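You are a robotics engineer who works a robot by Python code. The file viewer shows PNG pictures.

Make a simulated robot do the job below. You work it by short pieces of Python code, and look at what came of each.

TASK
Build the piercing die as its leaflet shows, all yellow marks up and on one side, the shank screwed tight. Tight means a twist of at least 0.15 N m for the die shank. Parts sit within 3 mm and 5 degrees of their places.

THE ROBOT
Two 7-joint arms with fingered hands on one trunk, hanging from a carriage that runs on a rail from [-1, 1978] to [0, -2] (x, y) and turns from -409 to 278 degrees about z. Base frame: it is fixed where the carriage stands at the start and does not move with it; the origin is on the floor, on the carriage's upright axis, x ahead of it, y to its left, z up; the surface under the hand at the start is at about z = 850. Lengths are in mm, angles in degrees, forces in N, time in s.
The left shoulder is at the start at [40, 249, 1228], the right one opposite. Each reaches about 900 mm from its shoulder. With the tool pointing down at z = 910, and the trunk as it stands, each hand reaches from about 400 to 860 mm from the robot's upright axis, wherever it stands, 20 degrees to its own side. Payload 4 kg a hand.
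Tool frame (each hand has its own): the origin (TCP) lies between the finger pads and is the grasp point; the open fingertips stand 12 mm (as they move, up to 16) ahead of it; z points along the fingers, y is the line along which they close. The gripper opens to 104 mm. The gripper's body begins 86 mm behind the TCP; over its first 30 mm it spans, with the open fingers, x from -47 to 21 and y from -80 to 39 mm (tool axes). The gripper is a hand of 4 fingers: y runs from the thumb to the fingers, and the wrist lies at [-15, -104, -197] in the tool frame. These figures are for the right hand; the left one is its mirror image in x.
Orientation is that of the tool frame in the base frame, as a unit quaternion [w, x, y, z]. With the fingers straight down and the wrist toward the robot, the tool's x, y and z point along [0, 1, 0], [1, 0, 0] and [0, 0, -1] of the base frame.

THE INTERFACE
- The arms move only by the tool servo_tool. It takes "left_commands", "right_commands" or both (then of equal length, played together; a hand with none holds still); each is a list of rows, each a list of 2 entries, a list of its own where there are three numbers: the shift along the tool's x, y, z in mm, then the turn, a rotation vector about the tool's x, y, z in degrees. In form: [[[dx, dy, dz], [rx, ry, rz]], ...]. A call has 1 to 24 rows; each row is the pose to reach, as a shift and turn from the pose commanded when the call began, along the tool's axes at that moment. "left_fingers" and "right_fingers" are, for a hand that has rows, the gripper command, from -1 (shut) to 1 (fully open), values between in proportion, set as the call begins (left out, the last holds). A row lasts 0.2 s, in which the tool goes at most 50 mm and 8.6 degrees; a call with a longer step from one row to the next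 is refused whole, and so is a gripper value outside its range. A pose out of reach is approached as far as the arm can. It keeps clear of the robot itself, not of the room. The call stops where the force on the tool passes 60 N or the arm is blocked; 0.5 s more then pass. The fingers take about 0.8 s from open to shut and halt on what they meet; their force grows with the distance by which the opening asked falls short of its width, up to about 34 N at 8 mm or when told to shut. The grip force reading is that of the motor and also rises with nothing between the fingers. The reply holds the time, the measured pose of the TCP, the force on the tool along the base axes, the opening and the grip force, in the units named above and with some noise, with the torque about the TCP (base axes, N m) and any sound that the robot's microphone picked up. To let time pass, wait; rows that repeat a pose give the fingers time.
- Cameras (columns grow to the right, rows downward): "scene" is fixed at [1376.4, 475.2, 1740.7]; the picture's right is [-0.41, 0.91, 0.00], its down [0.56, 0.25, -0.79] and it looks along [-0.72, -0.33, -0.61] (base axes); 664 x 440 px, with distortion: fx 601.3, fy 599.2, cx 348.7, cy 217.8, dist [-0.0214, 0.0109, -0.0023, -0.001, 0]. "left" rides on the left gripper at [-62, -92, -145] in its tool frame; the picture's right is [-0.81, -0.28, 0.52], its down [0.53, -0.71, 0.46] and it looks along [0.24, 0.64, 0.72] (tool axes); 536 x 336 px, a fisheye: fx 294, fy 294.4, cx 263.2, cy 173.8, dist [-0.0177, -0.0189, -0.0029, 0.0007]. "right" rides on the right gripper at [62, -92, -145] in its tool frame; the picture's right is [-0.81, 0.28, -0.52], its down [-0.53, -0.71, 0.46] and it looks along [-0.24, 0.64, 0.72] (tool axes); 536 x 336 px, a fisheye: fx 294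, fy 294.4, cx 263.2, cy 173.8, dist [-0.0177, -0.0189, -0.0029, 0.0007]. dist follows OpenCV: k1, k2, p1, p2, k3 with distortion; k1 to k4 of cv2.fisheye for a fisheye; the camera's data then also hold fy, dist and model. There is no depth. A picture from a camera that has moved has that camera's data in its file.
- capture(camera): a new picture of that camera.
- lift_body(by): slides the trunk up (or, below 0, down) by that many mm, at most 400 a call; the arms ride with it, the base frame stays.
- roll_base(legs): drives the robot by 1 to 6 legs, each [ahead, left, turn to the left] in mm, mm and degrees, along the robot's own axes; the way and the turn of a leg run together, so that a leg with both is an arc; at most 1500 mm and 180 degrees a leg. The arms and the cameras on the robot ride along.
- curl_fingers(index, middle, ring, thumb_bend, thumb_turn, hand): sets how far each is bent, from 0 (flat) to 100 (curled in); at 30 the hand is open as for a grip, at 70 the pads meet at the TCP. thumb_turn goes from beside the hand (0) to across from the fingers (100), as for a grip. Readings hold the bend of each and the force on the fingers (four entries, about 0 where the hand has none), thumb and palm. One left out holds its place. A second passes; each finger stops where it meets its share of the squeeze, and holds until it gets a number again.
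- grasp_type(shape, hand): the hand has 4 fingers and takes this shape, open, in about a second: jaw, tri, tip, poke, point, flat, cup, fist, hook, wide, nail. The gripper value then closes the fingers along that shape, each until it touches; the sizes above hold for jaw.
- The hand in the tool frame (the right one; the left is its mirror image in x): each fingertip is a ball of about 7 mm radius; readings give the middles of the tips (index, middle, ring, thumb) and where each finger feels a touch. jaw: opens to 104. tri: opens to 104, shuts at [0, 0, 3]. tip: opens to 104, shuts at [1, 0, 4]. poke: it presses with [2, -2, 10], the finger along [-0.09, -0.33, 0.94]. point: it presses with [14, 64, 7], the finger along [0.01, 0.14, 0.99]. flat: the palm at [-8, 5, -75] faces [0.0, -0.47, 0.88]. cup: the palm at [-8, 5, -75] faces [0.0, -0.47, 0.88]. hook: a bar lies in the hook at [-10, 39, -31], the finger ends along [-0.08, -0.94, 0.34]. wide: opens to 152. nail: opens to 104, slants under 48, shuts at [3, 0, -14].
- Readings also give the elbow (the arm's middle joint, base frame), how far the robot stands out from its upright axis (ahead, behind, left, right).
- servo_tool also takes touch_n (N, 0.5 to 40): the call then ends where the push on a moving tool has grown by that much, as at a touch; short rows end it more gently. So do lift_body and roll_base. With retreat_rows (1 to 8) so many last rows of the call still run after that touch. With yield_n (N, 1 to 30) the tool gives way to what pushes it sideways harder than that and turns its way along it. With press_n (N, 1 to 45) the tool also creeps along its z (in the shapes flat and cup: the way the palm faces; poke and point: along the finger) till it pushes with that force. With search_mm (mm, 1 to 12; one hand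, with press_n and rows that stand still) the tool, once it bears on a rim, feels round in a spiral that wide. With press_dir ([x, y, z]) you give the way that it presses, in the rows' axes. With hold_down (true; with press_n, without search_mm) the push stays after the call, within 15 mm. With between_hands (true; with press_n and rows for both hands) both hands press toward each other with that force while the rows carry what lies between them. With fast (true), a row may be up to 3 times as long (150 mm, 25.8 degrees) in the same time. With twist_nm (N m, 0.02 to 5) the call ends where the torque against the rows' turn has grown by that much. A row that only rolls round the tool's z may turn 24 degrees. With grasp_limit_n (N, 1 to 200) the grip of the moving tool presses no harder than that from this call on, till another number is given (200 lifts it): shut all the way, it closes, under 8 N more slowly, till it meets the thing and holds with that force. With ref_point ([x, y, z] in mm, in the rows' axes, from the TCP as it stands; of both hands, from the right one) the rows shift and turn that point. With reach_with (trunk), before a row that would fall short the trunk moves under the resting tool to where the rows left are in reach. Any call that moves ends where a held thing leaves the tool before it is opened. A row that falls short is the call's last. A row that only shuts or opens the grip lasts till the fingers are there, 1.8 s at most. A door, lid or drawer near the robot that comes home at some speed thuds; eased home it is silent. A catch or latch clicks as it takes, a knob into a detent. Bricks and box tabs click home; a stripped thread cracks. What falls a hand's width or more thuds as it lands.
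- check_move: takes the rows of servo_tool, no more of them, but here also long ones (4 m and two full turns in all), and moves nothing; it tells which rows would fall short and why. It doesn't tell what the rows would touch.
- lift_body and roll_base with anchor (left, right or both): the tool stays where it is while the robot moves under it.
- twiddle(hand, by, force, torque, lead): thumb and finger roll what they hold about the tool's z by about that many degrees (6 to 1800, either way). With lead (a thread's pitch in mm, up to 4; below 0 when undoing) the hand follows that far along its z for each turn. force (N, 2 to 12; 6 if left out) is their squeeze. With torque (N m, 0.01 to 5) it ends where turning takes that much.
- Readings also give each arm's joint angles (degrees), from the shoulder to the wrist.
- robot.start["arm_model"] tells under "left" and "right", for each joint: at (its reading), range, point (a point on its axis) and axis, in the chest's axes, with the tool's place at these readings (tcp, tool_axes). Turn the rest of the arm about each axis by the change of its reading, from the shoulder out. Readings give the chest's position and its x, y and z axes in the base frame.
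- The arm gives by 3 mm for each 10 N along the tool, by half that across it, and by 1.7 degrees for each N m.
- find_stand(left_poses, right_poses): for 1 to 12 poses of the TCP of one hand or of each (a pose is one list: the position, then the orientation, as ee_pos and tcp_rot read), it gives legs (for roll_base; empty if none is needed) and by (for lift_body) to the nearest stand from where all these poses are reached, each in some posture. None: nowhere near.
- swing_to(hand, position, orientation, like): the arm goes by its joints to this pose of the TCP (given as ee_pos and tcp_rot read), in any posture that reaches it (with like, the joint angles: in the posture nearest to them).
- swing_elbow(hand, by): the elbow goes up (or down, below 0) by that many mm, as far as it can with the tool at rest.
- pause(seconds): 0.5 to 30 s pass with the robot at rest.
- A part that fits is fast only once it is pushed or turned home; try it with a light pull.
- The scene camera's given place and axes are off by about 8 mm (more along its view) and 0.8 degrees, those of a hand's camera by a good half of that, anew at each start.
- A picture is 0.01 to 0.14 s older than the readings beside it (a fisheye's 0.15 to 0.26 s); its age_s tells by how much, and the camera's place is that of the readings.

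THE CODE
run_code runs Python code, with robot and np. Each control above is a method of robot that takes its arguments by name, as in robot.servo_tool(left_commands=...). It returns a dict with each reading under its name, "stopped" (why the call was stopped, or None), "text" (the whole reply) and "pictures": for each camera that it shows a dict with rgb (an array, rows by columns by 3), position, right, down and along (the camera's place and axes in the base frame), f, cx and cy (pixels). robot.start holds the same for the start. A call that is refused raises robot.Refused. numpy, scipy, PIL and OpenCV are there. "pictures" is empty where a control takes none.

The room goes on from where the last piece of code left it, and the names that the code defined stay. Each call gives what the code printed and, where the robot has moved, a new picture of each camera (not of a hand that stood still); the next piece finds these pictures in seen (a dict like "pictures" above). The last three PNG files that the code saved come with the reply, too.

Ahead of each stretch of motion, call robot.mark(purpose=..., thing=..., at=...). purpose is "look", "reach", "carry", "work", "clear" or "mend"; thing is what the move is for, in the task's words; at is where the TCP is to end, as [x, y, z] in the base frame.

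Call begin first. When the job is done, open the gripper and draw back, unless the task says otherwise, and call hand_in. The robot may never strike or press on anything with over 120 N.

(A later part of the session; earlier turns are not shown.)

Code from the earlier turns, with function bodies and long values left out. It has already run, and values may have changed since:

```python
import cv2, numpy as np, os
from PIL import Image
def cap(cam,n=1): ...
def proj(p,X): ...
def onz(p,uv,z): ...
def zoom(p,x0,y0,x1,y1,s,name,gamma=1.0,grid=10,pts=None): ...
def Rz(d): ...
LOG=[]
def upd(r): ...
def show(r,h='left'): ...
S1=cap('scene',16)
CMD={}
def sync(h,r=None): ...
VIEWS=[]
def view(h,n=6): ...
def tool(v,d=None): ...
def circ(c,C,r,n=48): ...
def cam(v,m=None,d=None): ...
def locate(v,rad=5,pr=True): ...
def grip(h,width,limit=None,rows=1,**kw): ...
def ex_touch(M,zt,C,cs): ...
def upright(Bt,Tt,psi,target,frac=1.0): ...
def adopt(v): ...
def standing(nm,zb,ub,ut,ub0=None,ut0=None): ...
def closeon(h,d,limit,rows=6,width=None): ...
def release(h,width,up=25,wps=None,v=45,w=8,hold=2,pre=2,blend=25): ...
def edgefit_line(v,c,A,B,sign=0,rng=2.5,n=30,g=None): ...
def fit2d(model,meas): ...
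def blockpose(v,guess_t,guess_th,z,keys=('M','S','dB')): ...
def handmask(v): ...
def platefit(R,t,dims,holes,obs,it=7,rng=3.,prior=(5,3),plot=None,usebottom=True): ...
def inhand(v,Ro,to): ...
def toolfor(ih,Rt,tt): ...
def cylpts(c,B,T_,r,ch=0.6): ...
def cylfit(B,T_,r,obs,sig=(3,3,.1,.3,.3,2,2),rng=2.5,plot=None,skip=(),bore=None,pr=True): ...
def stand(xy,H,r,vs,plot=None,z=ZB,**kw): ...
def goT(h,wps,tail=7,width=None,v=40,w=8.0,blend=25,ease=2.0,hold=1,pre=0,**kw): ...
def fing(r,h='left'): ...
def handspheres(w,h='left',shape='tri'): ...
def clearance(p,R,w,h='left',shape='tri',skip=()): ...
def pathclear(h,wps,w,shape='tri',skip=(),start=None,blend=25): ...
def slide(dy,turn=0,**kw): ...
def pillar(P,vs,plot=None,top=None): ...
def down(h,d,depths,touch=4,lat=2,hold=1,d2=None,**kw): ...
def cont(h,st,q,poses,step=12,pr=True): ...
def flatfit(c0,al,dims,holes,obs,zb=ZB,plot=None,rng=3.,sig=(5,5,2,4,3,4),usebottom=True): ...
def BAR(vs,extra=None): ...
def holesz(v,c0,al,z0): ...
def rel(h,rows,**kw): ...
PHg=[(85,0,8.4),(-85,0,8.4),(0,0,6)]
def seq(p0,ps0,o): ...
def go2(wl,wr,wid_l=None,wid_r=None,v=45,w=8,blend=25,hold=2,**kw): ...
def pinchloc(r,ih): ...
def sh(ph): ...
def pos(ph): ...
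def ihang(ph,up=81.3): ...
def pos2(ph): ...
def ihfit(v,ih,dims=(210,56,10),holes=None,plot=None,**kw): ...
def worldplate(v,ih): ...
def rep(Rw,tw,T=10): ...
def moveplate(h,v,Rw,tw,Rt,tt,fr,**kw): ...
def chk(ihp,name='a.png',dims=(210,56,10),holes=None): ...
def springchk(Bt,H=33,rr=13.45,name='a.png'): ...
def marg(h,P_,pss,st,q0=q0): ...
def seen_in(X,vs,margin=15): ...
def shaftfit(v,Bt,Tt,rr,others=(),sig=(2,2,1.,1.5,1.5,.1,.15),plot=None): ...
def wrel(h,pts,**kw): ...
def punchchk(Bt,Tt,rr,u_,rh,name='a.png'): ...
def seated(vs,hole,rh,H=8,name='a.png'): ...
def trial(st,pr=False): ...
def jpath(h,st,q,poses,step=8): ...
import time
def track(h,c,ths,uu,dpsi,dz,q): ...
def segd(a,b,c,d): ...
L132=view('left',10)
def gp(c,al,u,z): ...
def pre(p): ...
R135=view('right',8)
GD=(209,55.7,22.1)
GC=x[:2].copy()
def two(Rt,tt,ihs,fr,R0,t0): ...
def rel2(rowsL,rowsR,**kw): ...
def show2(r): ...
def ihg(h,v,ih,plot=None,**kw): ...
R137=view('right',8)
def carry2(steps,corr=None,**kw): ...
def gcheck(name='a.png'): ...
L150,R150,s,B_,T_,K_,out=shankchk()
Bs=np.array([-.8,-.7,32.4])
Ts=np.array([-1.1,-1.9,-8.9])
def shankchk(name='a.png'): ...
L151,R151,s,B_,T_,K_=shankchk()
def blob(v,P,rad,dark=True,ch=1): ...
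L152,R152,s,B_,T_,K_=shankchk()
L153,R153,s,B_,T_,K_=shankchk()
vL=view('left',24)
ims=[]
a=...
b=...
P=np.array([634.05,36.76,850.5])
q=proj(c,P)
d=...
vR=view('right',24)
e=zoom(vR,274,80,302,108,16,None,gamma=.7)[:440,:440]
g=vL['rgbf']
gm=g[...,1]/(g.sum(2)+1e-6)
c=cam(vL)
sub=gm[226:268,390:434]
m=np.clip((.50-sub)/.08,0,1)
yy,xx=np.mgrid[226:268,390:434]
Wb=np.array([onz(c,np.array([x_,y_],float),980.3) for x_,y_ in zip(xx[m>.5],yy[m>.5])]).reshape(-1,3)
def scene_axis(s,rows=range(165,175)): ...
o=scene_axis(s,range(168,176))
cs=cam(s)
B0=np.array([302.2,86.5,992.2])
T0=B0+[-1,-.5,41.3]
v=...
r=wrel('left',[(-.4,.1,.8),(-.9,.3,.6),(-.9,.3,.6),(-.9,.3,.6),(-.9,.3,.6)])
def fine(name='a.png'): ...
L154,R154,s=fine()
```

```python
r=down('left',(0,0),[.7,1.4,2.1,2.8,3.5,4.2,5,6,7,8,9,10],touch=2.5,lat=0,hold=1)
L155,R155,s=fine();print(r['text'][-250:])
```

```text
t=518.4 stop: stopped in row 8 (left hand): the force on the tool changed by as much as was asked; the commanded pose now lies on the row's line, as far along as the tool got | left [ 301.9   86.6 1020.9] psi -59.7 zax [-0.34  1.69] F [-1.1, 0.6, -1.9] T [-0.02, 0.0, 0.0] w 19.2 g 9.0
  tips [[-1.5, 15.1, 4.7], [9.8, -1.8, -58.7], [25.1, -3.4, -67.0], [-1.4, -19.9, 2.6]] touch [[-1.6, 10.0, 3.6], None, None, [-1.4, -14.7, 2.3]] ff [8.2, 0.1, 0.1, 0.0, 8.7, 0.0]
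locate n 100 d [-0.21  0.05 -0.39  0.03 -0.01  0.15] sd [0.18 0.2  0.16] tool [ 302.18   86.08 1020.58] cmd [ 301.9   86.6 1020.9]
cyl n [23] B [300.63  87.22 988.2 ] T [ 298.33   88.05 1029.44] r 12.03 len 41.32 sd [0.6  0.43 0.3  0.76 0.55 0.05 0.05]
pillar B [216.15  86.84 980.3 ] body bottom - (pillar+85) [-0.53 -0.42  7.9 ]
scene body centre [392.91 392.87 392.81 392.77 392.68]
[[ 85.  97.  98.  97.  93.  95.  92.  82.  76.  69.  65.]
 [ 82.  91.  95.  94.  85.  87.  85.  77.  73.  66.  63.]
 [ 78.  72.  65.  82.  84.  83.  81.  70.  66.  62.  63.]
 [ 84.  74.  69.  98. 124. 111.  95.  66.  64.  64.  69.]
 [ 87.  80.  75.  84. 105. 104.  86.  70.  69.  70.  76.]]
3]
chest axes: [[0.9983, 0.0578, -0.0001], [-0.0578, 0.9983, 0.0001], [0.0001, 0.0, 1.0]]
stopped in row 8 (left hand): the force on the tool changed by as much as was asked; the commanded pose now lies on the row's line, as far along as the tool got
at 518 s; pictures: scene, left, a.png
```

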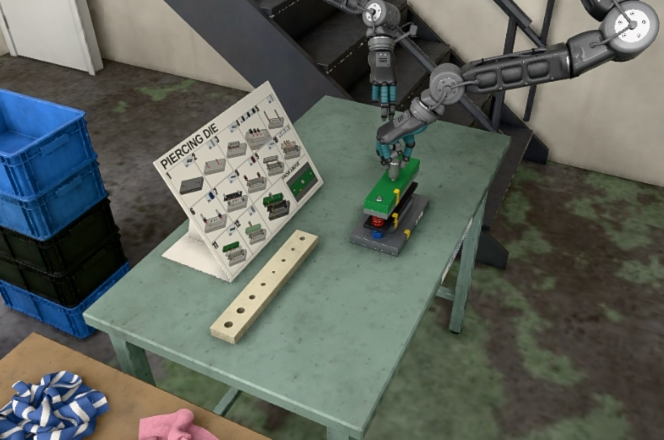

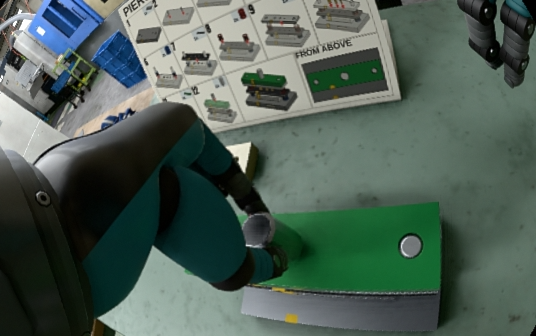

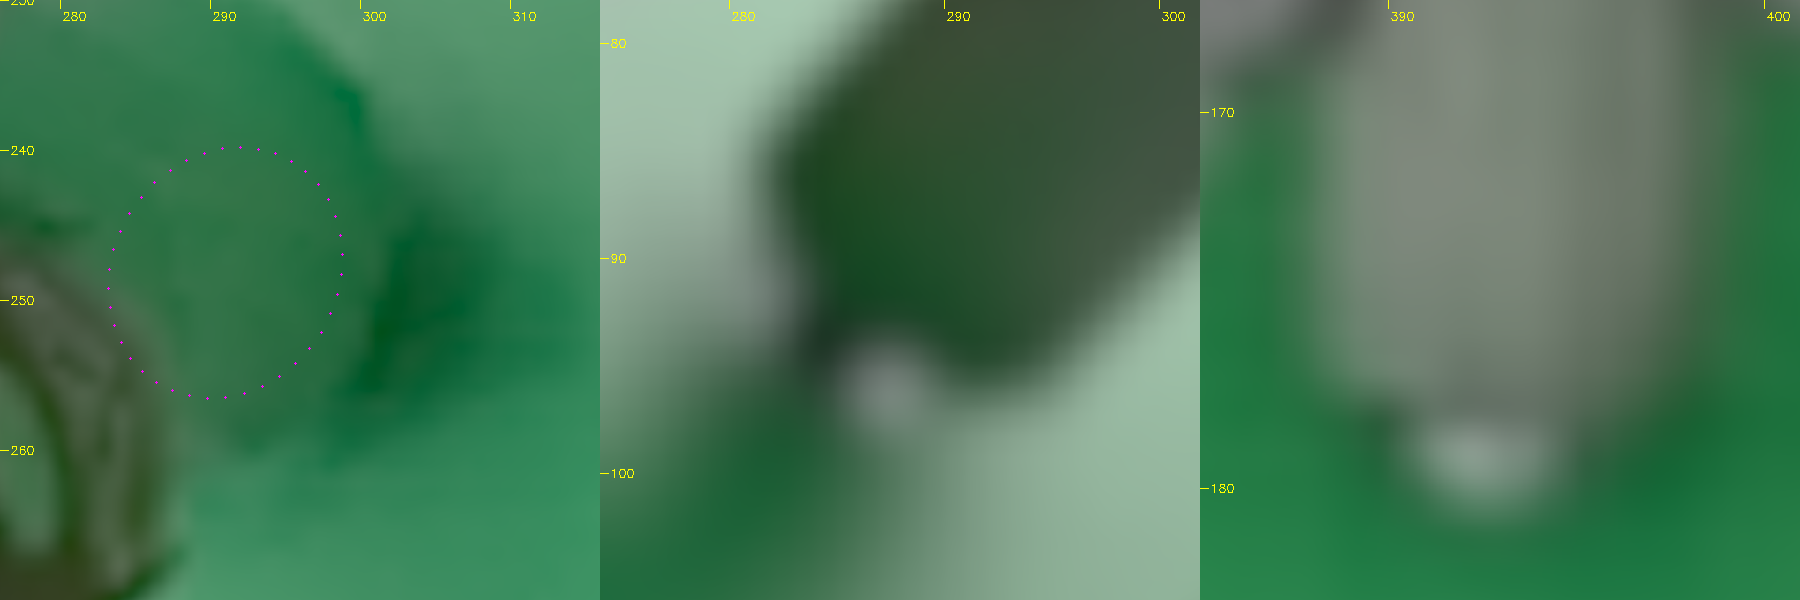

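```python
robot.mark(purpose='work',thing='die shank',at=[302,86,1013])
r=upd(robot.twiddle(hand='left',by=360,force=6,lead=1.75));sync('left');show(r,'left');print(r['text'][-500:]);print(r['left_fingertips'])
time.sleep(.3)
def shankz(B0,name='a.png'):
    vL=view('left',16);locate(vL);vR=view('right',16);vR['d']=R150['d'];vR['tp']=R150['tp'];s=cap('scene',16)
    B0=np.array(B0,float);T0=B0+[0,0,41.3]
    for nm,v in (('left',vL),('right',vR),('scene',s)):
        print(nm,end=' ');cylfit(B0,T0,12.03,[(v,cam(v))],sig=(.4,.4,3,1,1,.05,.1))
    ims=[]
    for nm,v,hw in (('left',vL,42),('right',vR,24),('scene',s,17)):
        c=cam(v);pts=np.vstack([circ(c,B0,12,30),circ(c,T0,12,30)]);q=proj(c,np.array([300.6,87.3,1002]))
        ims.append(zoom(v,q[0]-hw,q[1]-hw,q[0]+hw,q[1]+hw,601/2/hw,None,gamma=.7,pts=pts)[:600,:600])
    Image.fromarray(np.hstack(ims)).save(name);return vL,vR,s
L156,R156,s=shankz((301.2,87.3,986.5))
```

```text
t=540.9 stop: None | left [ 301.5   84.2 1018.2] psi -59.7 zax [-0.29  1.94] F [-1.0, -0.4, 1.1] T [-0.01, 0.0, 0.0] w 28.3 g 0.0
, 0.0, 0.0, 0.0, 0.0, 0.0]
right_fingertips: [[9.2, 45.4, 3.9], [-9.1, 45.2, 3.3], [-24.8, -7.1, -55.8], [-0.5, -45.4, 3.0]]
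right_joint angles: [-38.0, 33.0, -60.2, 129.2, -47.8, -58.9, 53.8]
right_elbow: [-101.1, -402.0, 1309.3]
trunk travel left (down, up): [-667.0, 96.0]
robot x, y, heading: [4.2, 10.3, 3.3]
stands out: [361.0, 200.0, 536.0, 479.0]
chest position: [0.6, 7.5, 1544.4]
chest axes: [[0.9983, 0.0579, 0.0], [-0.0579, 0.9983, 0.0], [0.0, 0.0, 1.0]]
fingers rolled: 358.0
strokes: 11
[[-1.1, 20.4, 4.0], [7.5, -3.8, -51.4], [24.6, -5.0, -59.6], [-0.9, -24.4, 2.6]]
locate n 102 d [ 0.6   0.18  0.15  0.02 -0.06  0.08] sd [0.18 0.2  0.16] tool [ 301.8    85.6  1018.77] cmd [ 301.5   84.2 1018.2]
left cyl n [23] B [301.11  86.8  984.26] T [ 299.99   87.06 1025.54] r 12.02 len 41.30 sd [0.39 0.33 1.25 1.   0.6  0.05 0.1 ]
right cyl n [46] B [301.25  87.15 985.76] T [ 300.17   87.5  1027.05] r 11.91 len 41.30 sd [0.39 0.21 0.46 1.38 0.49 0.05 0.1 ]
scene cyl n [50] B [301.28  87.06 986.97] T [ 301.55   83.09 1028.09] r 11.95 len 41.31 sd [0.4  0.35 0.53 1.   0.77 0.05 0.12]
at 541 s; pictures: scene, left, a.png
```

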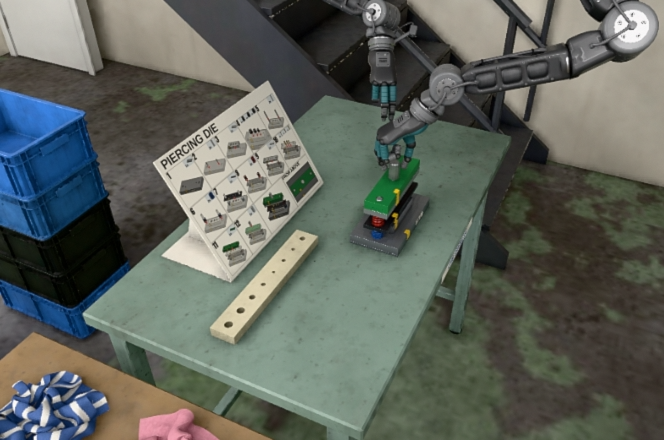

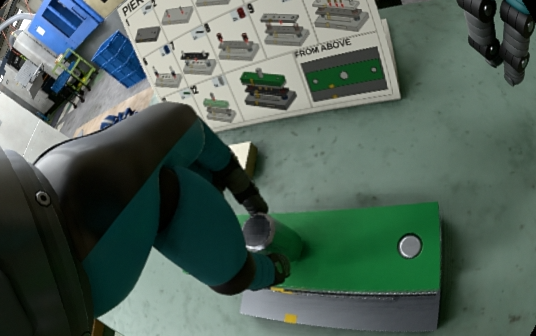

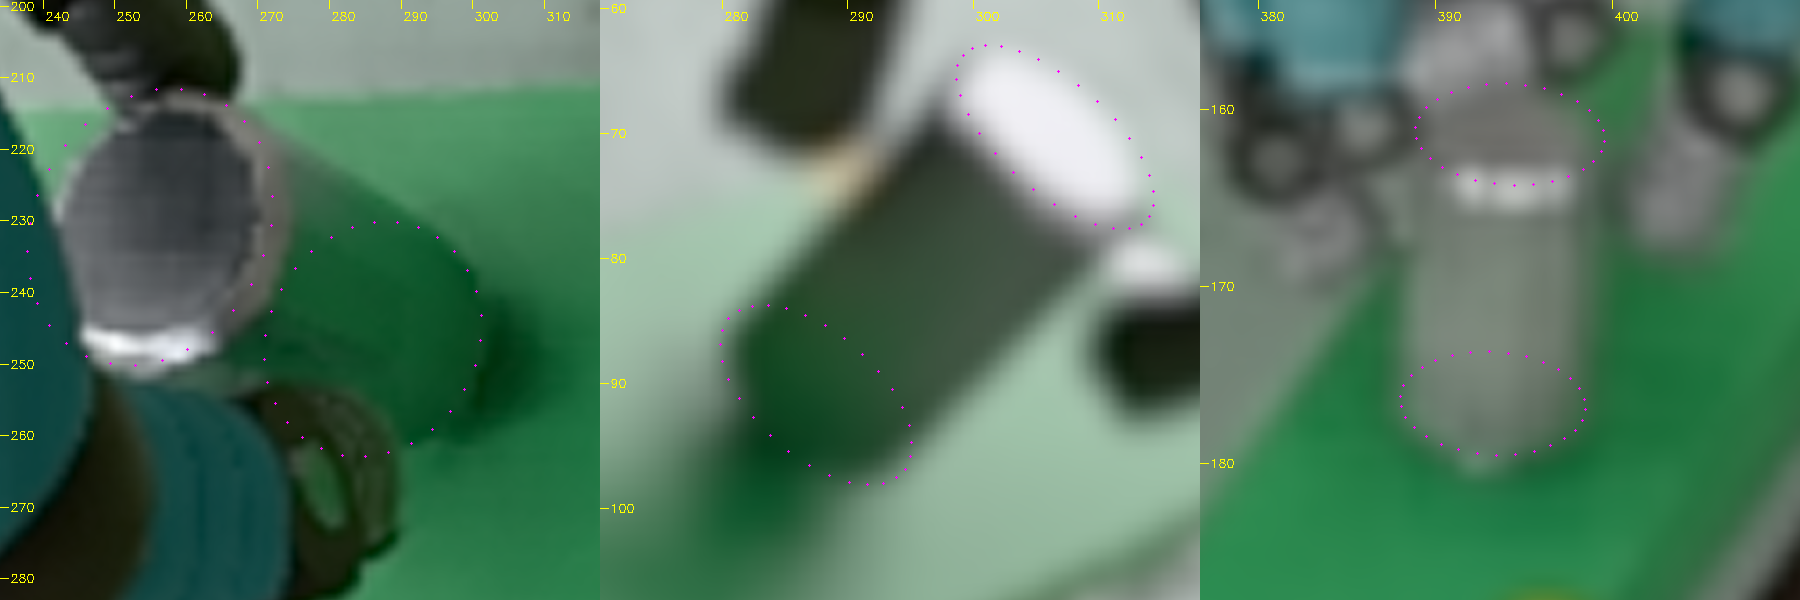

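```python
def topc(v):
    g=v['rgbf'][55:85,292:322].min(2);from scipy import ndimage as ni
    th=g.max()*.88;lab,n=ni.label(g>th);k=np.argmax(np.bincount(lab.ravel())[1:])+1;yy,xx=np.nonzero(lab==k);u=np.array([xx.mean()+292,yy.mean()+55])
    c=cam(v);zs=np.linspace(1015,1040,251);P=np.c_[np.full(251,301.2),np.full(251,87.3),zs];d=np.linalg.norm(proj(c,P)-u,axis=1);return np.round(u,2),zs[d.argmin()],round(d.min(),2),len(xx)
for nm,v in (('151',R151),('153',R153),('154',R154),('155',R155),('156',R156)): print(nm,topc(v))
print(r['text'][:1500])
```

```text
151 (array([309.85,  66.43]), np.float64(1034.6), np.float64(0.22), 74)
153 (array([311.19,  67.03]), np.float64(1035.3), np.float64(1.16), 73)
154 (array([310.74,  66.89]), np.float64(1035.0), np.float64(0.74), 73)
155 (array([307.71,  68.19]), np.float64(1030.8), np.float64(0.58), 75)
156 (array([306.5 ,  69.72]), np.float64(1028.1), np.float64(0.42), 78)
time: 540.9
left_ee_pos: [301.5, 84.2, 1018.2]
left_tcp_rot: [-0.017, 0.965, 0.261, 0.002]
left_wrist_force: [-1.0, -0.4, 1.1]
left_torque: [-0.01, 0.0, 0.0]
left_gripper_width: 28.3
left_grasp_force: 0.0
left_shape: tip
left_bend: [59.0, 96.0, 98.0, 58.0, 100.0]
left_finger forces: [0.0, 0.0, 0.0, 0.0, 0.0, 0.0]
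left_fingertips: [[-1.1, 20.4, 4.0], [7.5, -3.8, -51.4], [24.6, -5.0, -59.6], [-0.9, -24.4, 2.6]]
left_joint angles: [28.6, 47.5, -82.4, 115.8, 25.7, -40.5, 15.5]
left_elbow: [131.8, 485.0, 1335.7]
right_ee_pos: [98.9, -16.2, 1045.4]
right_tcp_rot: [-0.001, 0.535, 0.845, -0.002]
right_wrist_force: [0.9, 0.4, 0.0]
right_torque: [-0.01, 0.0, 0.01]
right_gripper_width: 75.8
right_grasp_force: 0.1
right_shape: tri
right_bend: [41.0, 40.0, 95.0, 42.0, 99.0]
right_finger forces: [0.0, 0.0, 0.0, 0.0, 0.0, 0.0]
right_fingertips: [[9.2, 45.4, 3.9], [-9.1, 45.2, 3.3], [-24.8, -7.1, -55.8], [-0.5, -45.4, 3.0]]
right_joint angles: [-38.0, 33.0, -60.2, 129.2, -47.8, -58.9, 53.8]
right_elbow: [-101.1, -402.0, 1309.3]
trunk travel left (down, up): [-667.0, 96.0]
robot x, y, heading: [4.2, 10.3, 3.3]
stands out: [361.0, 200.0, 536.0, 479.0]
chest position: [0.6, 7.5, 1544.4]
chest axes: [[0.9983, 0.0579, 0.0], [-0.0579, 0.9983, 0.0], [0.0, 0.0, 1.0]]
fingers rolled: 358.0
strokes: 11
at 541 s; pictures: none, as the robot has not moved
```

```python
r=upd(robot.twiddle(hand='left',by=1000,force=6,lead=2.7,torque=0.22));sync('left');show(r,'left');print(r['text'][r['text'].find('chest axes'):]);print(r['left_fingertips'])
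time.sleep(.3)
L157,R157,s=shankz((301.2,87.3,981));print(topc(R157))
```

```text
t=602.1 stop: None | left [ 301.8   84.9 1011.5] psi -59.7 zax [-0.29  1.94] F [-0.2, 0.1, -0.1] T [0.01, 0.0, -0.01] w 28.9 g 0.0
chest axes: [[0.9983, 0.0579, 0.0], [-0.0579, 0.9983, 0.0], [0.0, 0.0, 1.0]]
fingers rolled: 989.0
strokes: 30
[[-3.8, 20.2, 4.1], [7.9, -4.0, -50.1], [25.4, -5.9, -58.7], [3.9, -23.6, 2.9]]
locate n 101 d [-0.17  1.14 -0.51  0.03 -0.    0.13] sd [0.17 0.19 0.15] tool [ 302.27   85.92 1011.14] cmd [ 301.8   84.9 1011.5]
left cyl n [25] B [301.25  87.27 981.65] T [ 300.61   87.7  1022.94] r 12.02 len 41.30 sd [0.35 0.22 0.95 0.77 0.41 0.05 0.08]
right cyl n [49] B [301.35  87.06 981.84] T [ 301.35   86.4  1023.13] r 11.89 len 41.30 sd [0.43 0.22 0.41 0.92 0.42 0.05 0.1 ]
scene cyl n [45] B [301.29  86.44 982.51] T [ 301.86   83.4  1023.69] r 11.35 len 41.30 sd [0.41 0.6  0.62 1.19 1.2  0.05 0.29]
(array([304.33,  71.33]), np.float64(1024.4), np.float64(0.89), 66)
at 602 s; pictures: scene, left, a.png
```

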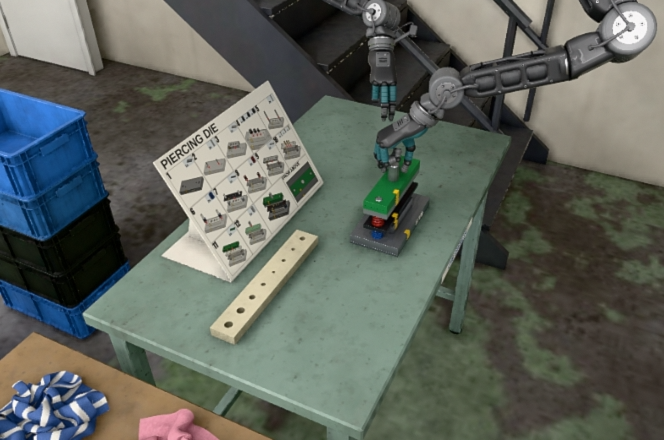

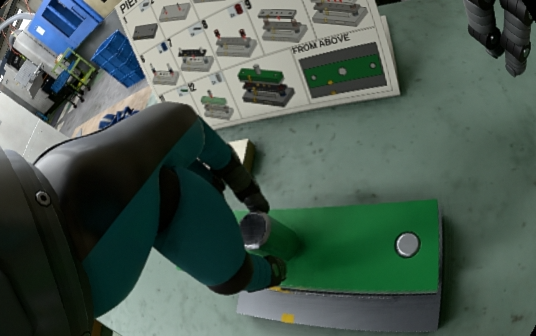

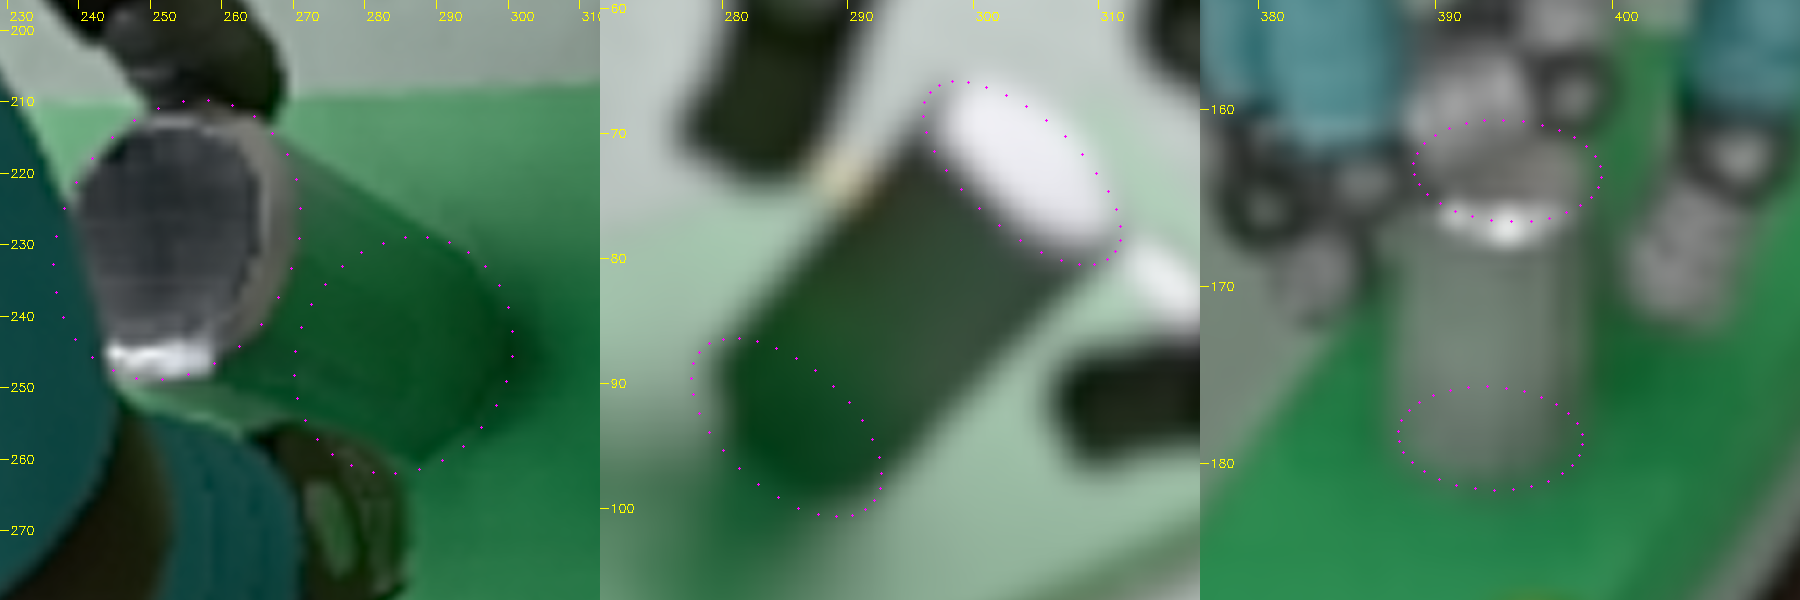

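```python
adopt(L157)
r=closeon('left',(0,-.5,0),12,rows=3)
r=grip('left',None,limit=30,rows=3);print(r.get('left_touch'),r['left_mean force'])
def twist(angles,pitch=1.75,C=np.array([301.2,87.3,0]),**kw):
    p,R=CMD['left']['p'],CMD['left']['R'];C=np.r_[C[:2],p[2]];rows=[]
    for a in angles:
        pf=C+Rz(-a)@(p-C)-[0,0,pitch*a/360];rows.append((R.T@(pf-p),R.T@np.array([0,0,-a])))
    t=robot.check_move(left_commands=[[[float(x) for x in s_],[float(x) for x in a]] for s_,a in rows])['text']
    if 'every row is in reach' not in t: print('CHECK',t);return None
    r=rel('left',rows,**kw);print(r['text'][r['text'].find('chest axes'):]);return r
r=twist([3,8,14]+list(np.arange(21,141,7.))+[140,140],twist_nm=.22)
```

```text
t=603.8 stop: None | left [ 301.4   85.4 1011.1] psi -59.7 zax [-0.37  1.8 ] F [-0.8, 0.3, -0.2] T [-0.02, -0.02, -0.02] w 20.5 g 12.4
  tips [[0.1, 16.2, 4.0], [8.9, -3.7, -55.2], [24.7, -6.1, -62.3], [-0.3, -18.0, 3.4]] ff [10.6, 0.0, 0.0, 0.1, 11.6, 0.1] touch [[0.1, 12.2, 4.3], None, None, [0.6, -13.4, 3.4]]
t=604.7 stop: None | left [ 301.7   87.8 1009.7] psi -59.7 zax [-0.37  1.8 ] F [-0.9, 1.8, 0.0] T [-0.04, -0.04, -0.02] w 16.9 g 30.3
  tips [[0.1, 16.2, 4.0], [9.2, -3.3, -57.8], [25.1, -3.3, -65.2], [-1.3, -17.3, 3.5]] ff [27.3, 0.0, 0.0, 0.1, 28.6, 0.0]
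[[0.1, 11.6, 4.9], None, None, [0.2, -11.8, 2.7]] [-0.76, 0.94, -0.1]
t=607.5 stop: stopped in row 7 (left hand): the torque grew by the amount asked; the commanded pose is now the measured one | left [ 299.4   86.3 1010.7] psi -95.7 zax [0.85 0.99] F [-1.3, 1.5, 0.3] T [-0.03, 0.0, 0.23] w 16.9 g 30.2
  tips [[0.1, 16.2, 4.0], [9.2, -3.3, -57.8], [24.8, -4.4, -65.9], [-3.4, -16.8, 2.2]] touch [[0.2, 12.6, 4.2], None, None, [-2.2, -13.0, 1.9]] ff [26.6, 0.1, 0.0, 0.0, 30.9, 0.1]
chest axes: [[0.9983, 0.0578, -0.0002], [-0.0578, 0.9983, 0.0001], [0.0002, -0.0001, 1.0]]
stopped in row 7 (left hand): the torque grew by the amount asked; the commanded pose is now the measured one
at 608 s; pictures: scene, left
```

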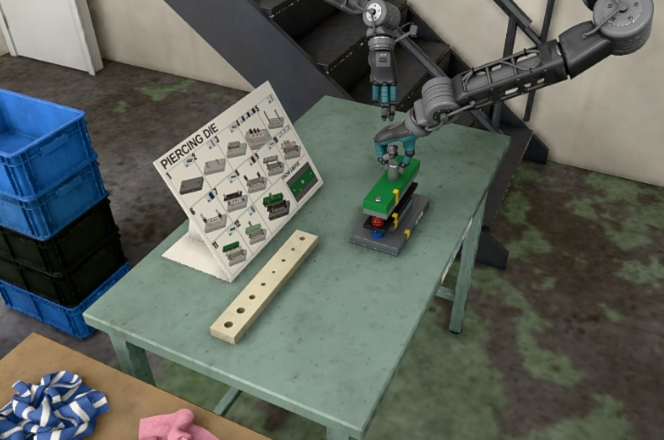

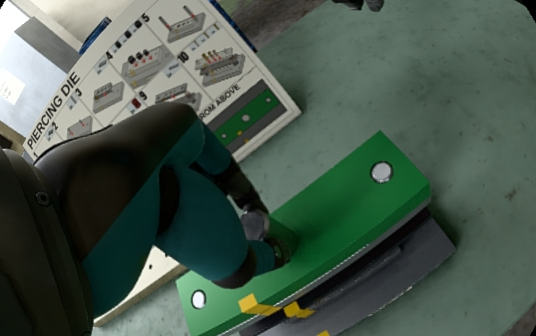

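```python
L158=view('left',20);locate(L158);vR=view('right',20);vR['d']=R150['d'];vR['tp']=R150['tp'];s=cap('scene',20);print(topc(vR))
Rq,tq=platefit(Rz(.7),np.array([301.1,87.4,980.5]),GD,PHg[:2],[(L158,cam(L158),1)],prior=(1.,.3),usebottom=False,plot='b.png')
B0=tq+[0,0,.5];B_,T_,_=cylfit(B0,B0+[0,0,41.3],12.03,[(L158,cam(L158)),(vR,cam(vR))],sig=(.3,.3,2,.5,.5,.05,.05))
ims=[]
for v,hw in ((L158,36),(vR,22),(s,14)):
    c=cam(v);pts=circ(c,tq,12,36);q=proj(c,tq+[0,0,14])
    ims.append(zoom(v,q[0]-hw,q[1]-hw,q[0]+hw,q[1]+hw,601/2/hw,None,gamma=.55,pts=pts)[:600,:600])
Image.fromarray(np.hstack(ims)).save('a.png')
```

```text
locate n 81 d [ 0.98  0.83 -0.43 -0.02  0.02 -0.14] sd [0.16 0.22 0.24] tool [ 300.94   86.66 1010.19] cmd [ 299.4   86.3 1010.7]
(array([305.38,  72.53]), np.float64(1024.2), np.float64(0.69), 78)
fit n [225] medres 0.18 t [301.77  86.99 980.97] rot [ 0.24  0.03 -0.69] sd [0.12 0.09 0.16 0.18 0.15 0.08]
cyl n [16, 40] B [301.98  86.29 981.29] T [ 301.98   86.74 1022.58] r 11.99 len 41.29 sd [0.19 0.2  0.2  0.3  0.38 0.05 0.07]
at 608 s; pictures: b.png, a.png
```

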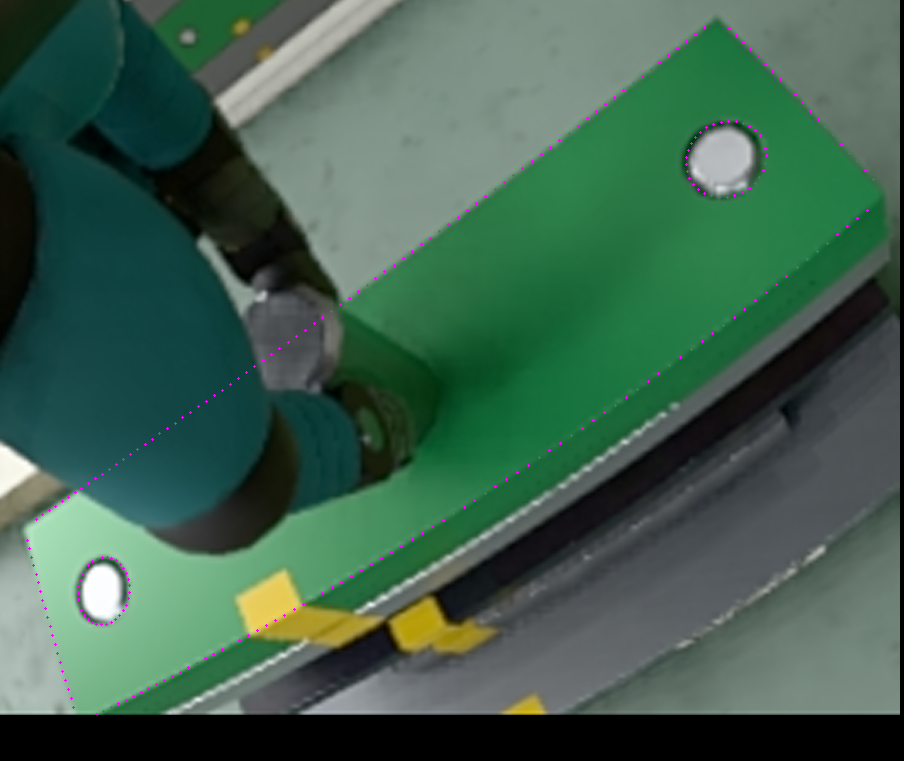

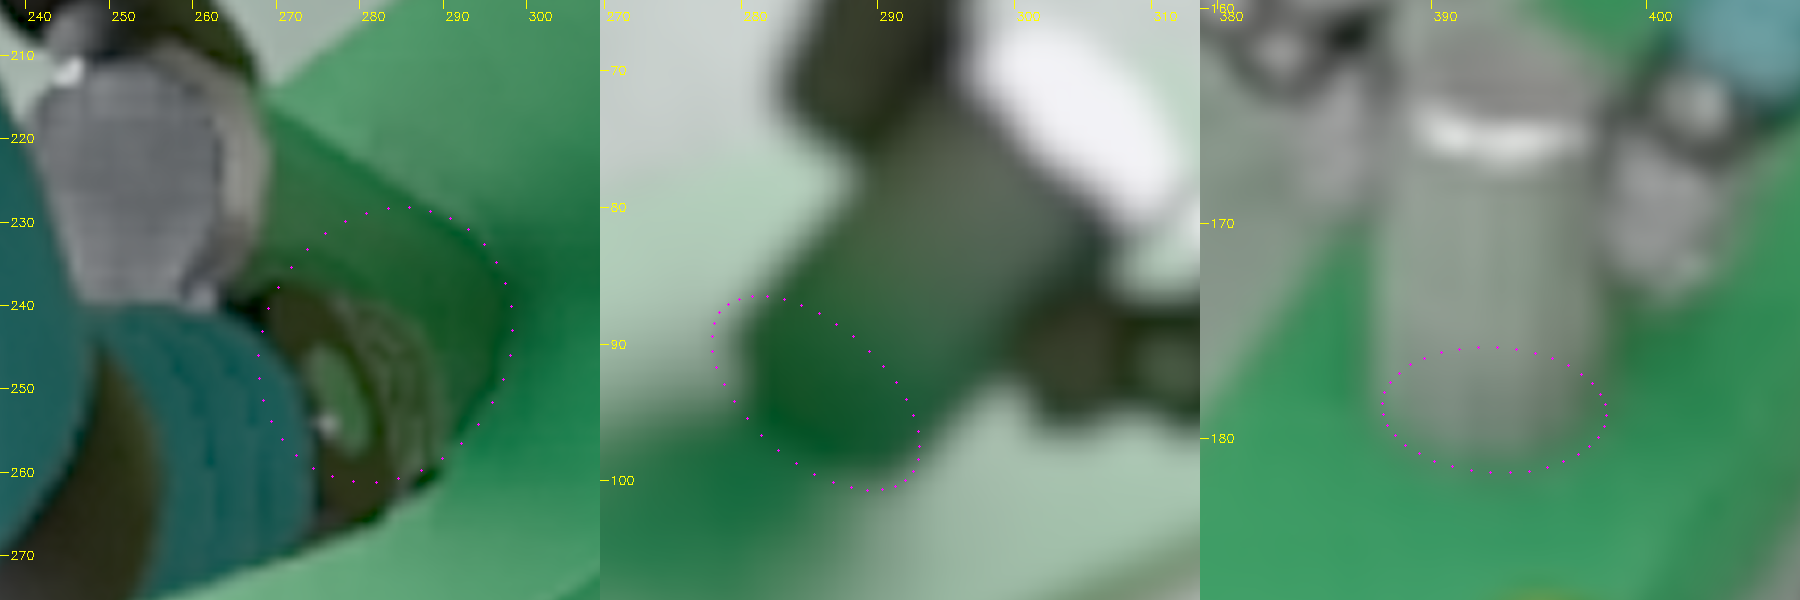

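```python
robot.mark(purpose='clear',thing='die shank',at=[340,230,1090])
adopt(L158)
r=release('left',80,up=52,wps=[((345,235,1090),-90)],v=32,pre=3,hold=2,blend=25)
print(r['text'][r['text'].find('chest axes'):])
L159=view('left',20);locate(L159);R159=view('right',20);locate(R159);s=cap('scene',20)
c=cam(L159);q=proj(c,np.array([301,87,935.]));print(q)
a=zoom(L159,q[0]-110,q[1]-85,q[0]+110,q[1]+85,4.5,None,gamma=.6,grid=0);b=zoom(s,335,145,445,265,6.4,None,gamma=.7,grid=0)
H=min(a.shape[0],b.shape[0]);Image.fromarray(np.hstack([a[:H],b[:H]])).save('a.png')
```

```text
t=611.3 stop: None | left [ 346.5  234.3 1091.3] psi -90.1 zax [0.23 0.34] F [0.4, 0.7, -0.4] T [-0.07, 0.01, -0.02] w 80.3 g 0.1
chest axes: [[0.9983, 0.0579, 0.0], [-0.0579, 0.9983, 0.0], [0.0, 0.0, 1.0]]
locate n 64 d [-0.5  -0.35  0.2  -0.   -0.04  0.03] sd [0.24 0.2  0.2 ] tool [ 345.75  233.77 1092.09] cmd [ 345.  235. 1090.]
locate n 19 d [ 1.08 -0.16  0.85  0.01 -0.02 -0.04] sd [0.3  0.29 0.52] tool [ 100.33  -15.38 1045.91] cmd [  99.   -16.1 1045. ]
[319.88 156.31]
at 611 s; pictures: scene, left, a.png
```

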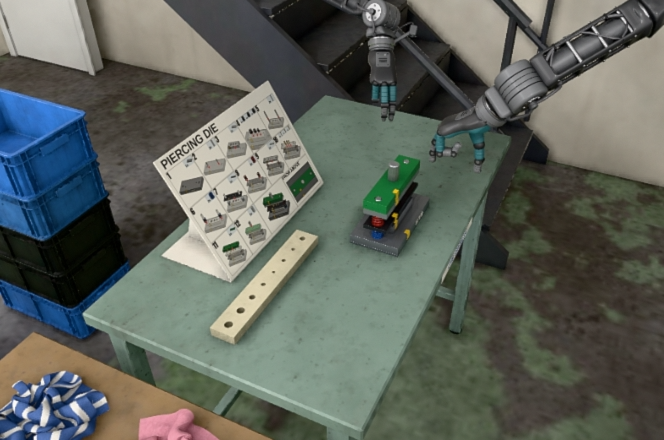

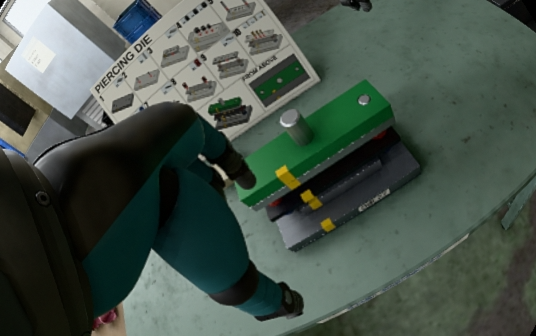

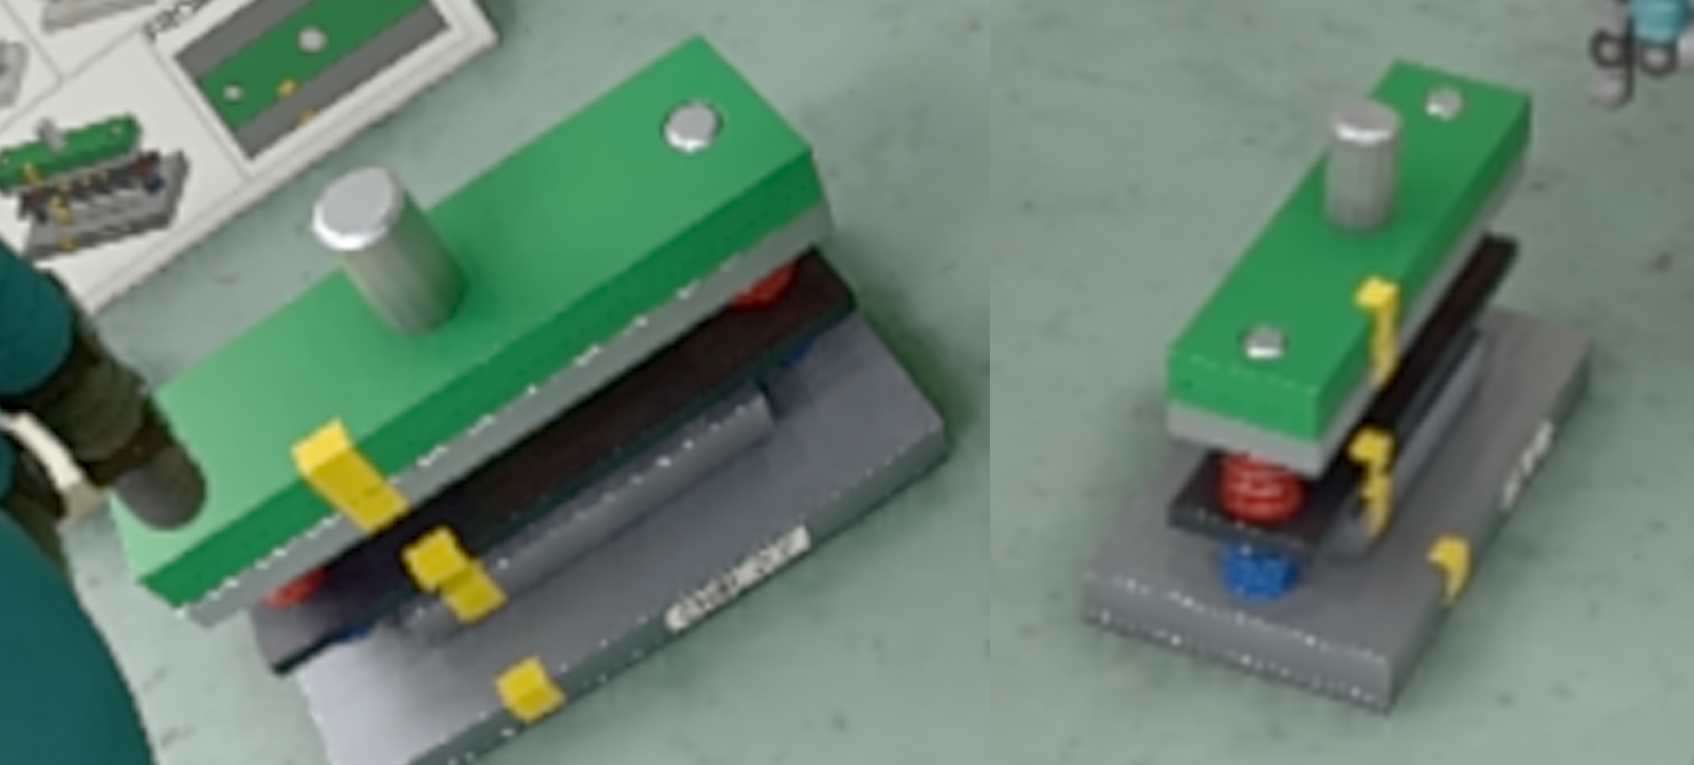

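```python
obs=[(L159,cam(L159),1),(s,cam(s),1)]
Rq,tq=platefit(Rz(0),np.array([301.1,87.4,980.7]),GD,PHg[:2],obs,prior=(1.5,.5),usebottom=True)
xs=flatfit((301,88),0.,(220,120,25),[],obs,plot='b.png',sig=(3,3,1,3,3,5))
B0=tq+[0,0,.3];B_,T_,_=cylfit(B0,B0+[0,0,41.3],12.03,[(L159,cam(L159)),(s,cam(s))],sig=(1,1,2,1,1,.05,.05))
s0=robot.start['pictures']['scene']['rgb']
Image.fromarray(np.hstack([np.asarray(s0,np.uint8),np.clip(s['rgbf'],0,255).astype(np.uint8)])).resize((1860,616),Image.LANCZOS).save('a.png')
print([ (r_['time'],k,r_[k]) for r_ in LOG[-25:] for k in r_ if 'sound' in k or 'heard' in k])
```

```text
fit n [309, 178] medres 0.18 t [301.81  86.46 981.17] rot [ 0.03 -0.04 -0.66] sd [0.13 0.15 0.17 0.13 0.09 0.09]
flat n [202, 160] c [300.4   88.77] al -0.25 dims [219.52 118.94  25.04] sd [0.14 0.13 0.06 0.31 0.19 0.24]
cyl n [50, 50] B [302.35  86.26 981.24] T [ 302.04   86.57 1022.53] r 12.02 len 41.29 sd [0.29 0.34 0.24 0.43 0.54 0.05 0.05]
[]
at 611 s; pictures: b.png, a.png
```

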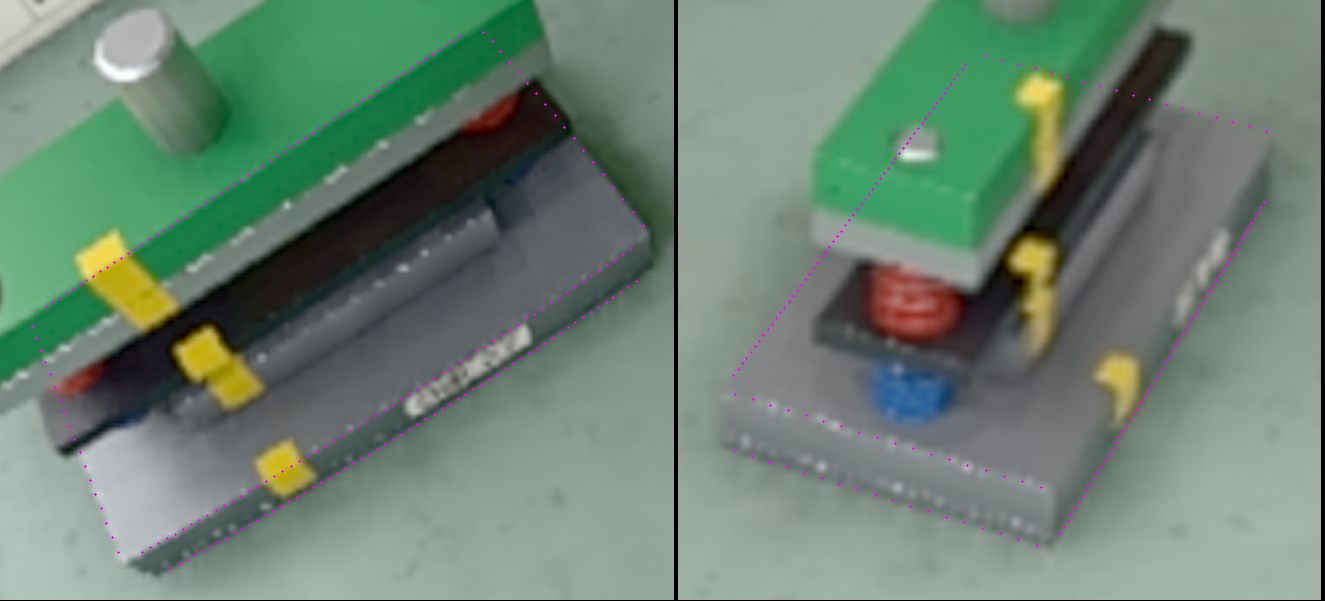

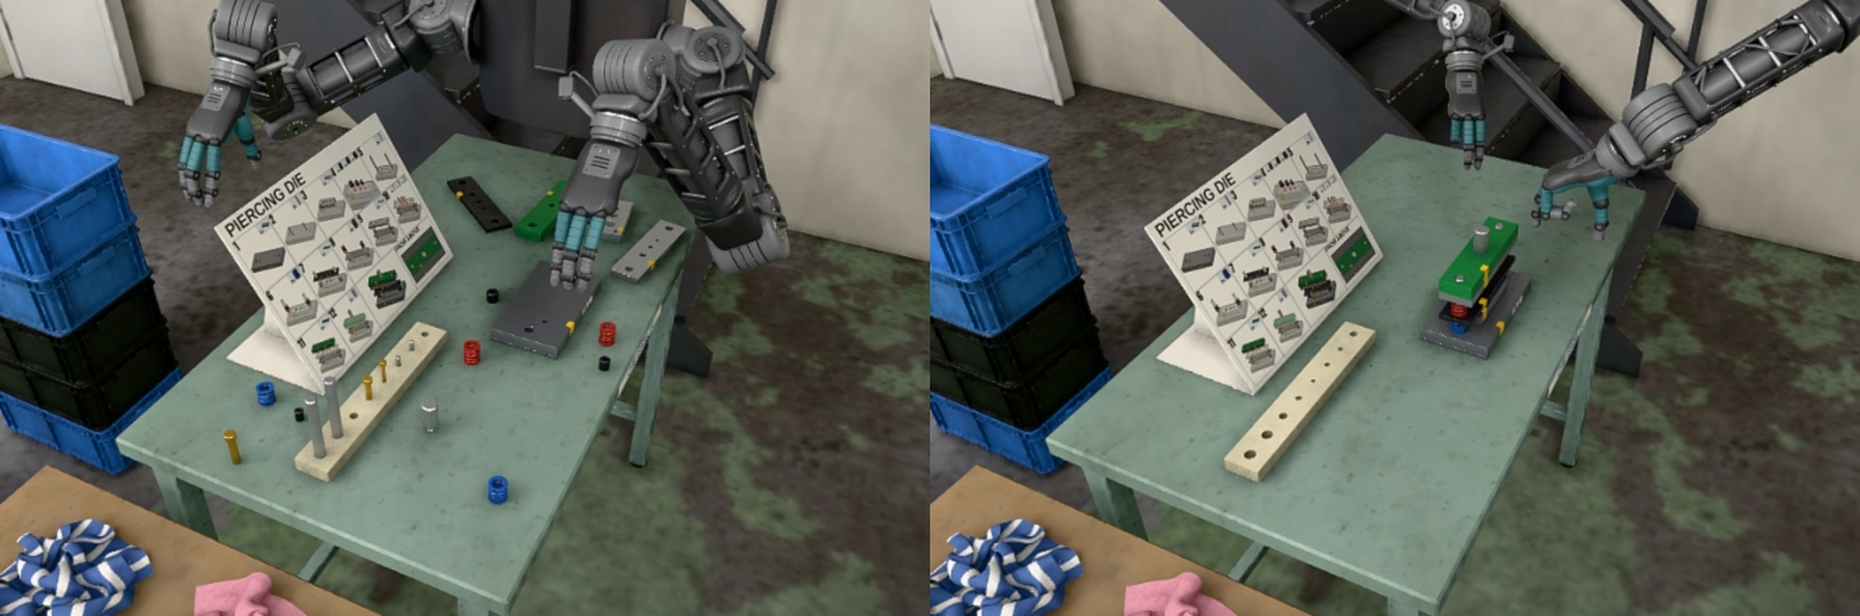

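```python
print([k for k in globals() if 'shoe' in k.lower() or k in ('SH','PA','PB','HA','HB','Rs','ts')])
for k in ('PA','PB','HA','HB','SH'):
    if k in globals(): print(k,globals()[k])
s=cap('scene',40);vL=view('left',30);vL['d']=L159['d'];vL['tp']=L159['tp'];vR=view('right',30);vR['d']=R159['d'];vR['tp']=R159['tp']
# has the shoe moved since the start? (front part of the shoe, scene camera)
a=S1['rgbf'].mean(2).astype(np.float32);b=s['rgbf'].mean(2).astype(np.float32)
from scipy.optimize import least_squares
from scipy.ndimage import map_coordinates,gaussian_filter
def shift(a,b,box,mask=None):
    yy,xx=np.mgrid[box[1]:box[3],box[0]:box[2]];A=gaussian_filter(a,.6);B=gaussian_filter(b,.6)
    f=lambda x:(x[2]*map_coordinates(B,[yy+x[1],xx+x[0]],order=3)+x[3]-A[yy,xx]).ravel()
    return np.round(least_squares(f,[0,0,1,0],loss='soft_l1',f_scale=3).x,2)
print('shoe near corner',shift(a,b,(385,245,408,260)),'shoe left corner',shift(a,b,(345,232,362,248)),'leaflet',shift(a,b,(200,170,260,220)))
cs=cam(s)
def boxpts(c0,al,D,zt):
    P=[]
    for z in (0,-D[2]):
        for sg in (1,-1): P+=[[u,sg*D[1]/2,z] for u in np.linspace(-D[0]/2,D[0]/2,50)]+[[sg*D[0]/2,w,z] for w in np.linspace(-D[1]/2,D[1]/2,20)]
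    return np.array(P)@Rz(al).T+[c0[0],c0[1],zt]
W=np.vstack([boxpts((300.5,88),0,(220,120,25),875.5),boxpts((300.5,88),0,(210,56,22),980.7)])
Image.fromarray(zoom(s,343,148,435,262,9,None,gamma=.7,pts=proj(cs,W),grid=0)).save('a.png')
Image.fromarray(zoom(vR,155,55,340,210,6.5,None,gamma=.7,pts=proj(cam(vR),W),grid=0)).save('b.png')
Image.fromarray(zoom(vL,225,70,430,260,6,None,gamma=.6,pts=proj(cam(vL),W),grid=0)).save('c.png')
```

```text
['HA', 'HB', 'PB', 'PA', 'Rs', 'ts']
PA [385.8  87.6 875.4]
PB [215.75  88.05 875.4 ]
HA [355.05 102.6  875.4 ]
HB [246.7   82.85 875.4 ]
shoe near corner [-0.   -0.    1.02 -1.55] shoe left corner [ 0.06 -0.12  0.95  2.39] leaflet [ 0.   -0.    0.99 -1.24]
at 611 s; pictures: a.png, b.png, c.png
```

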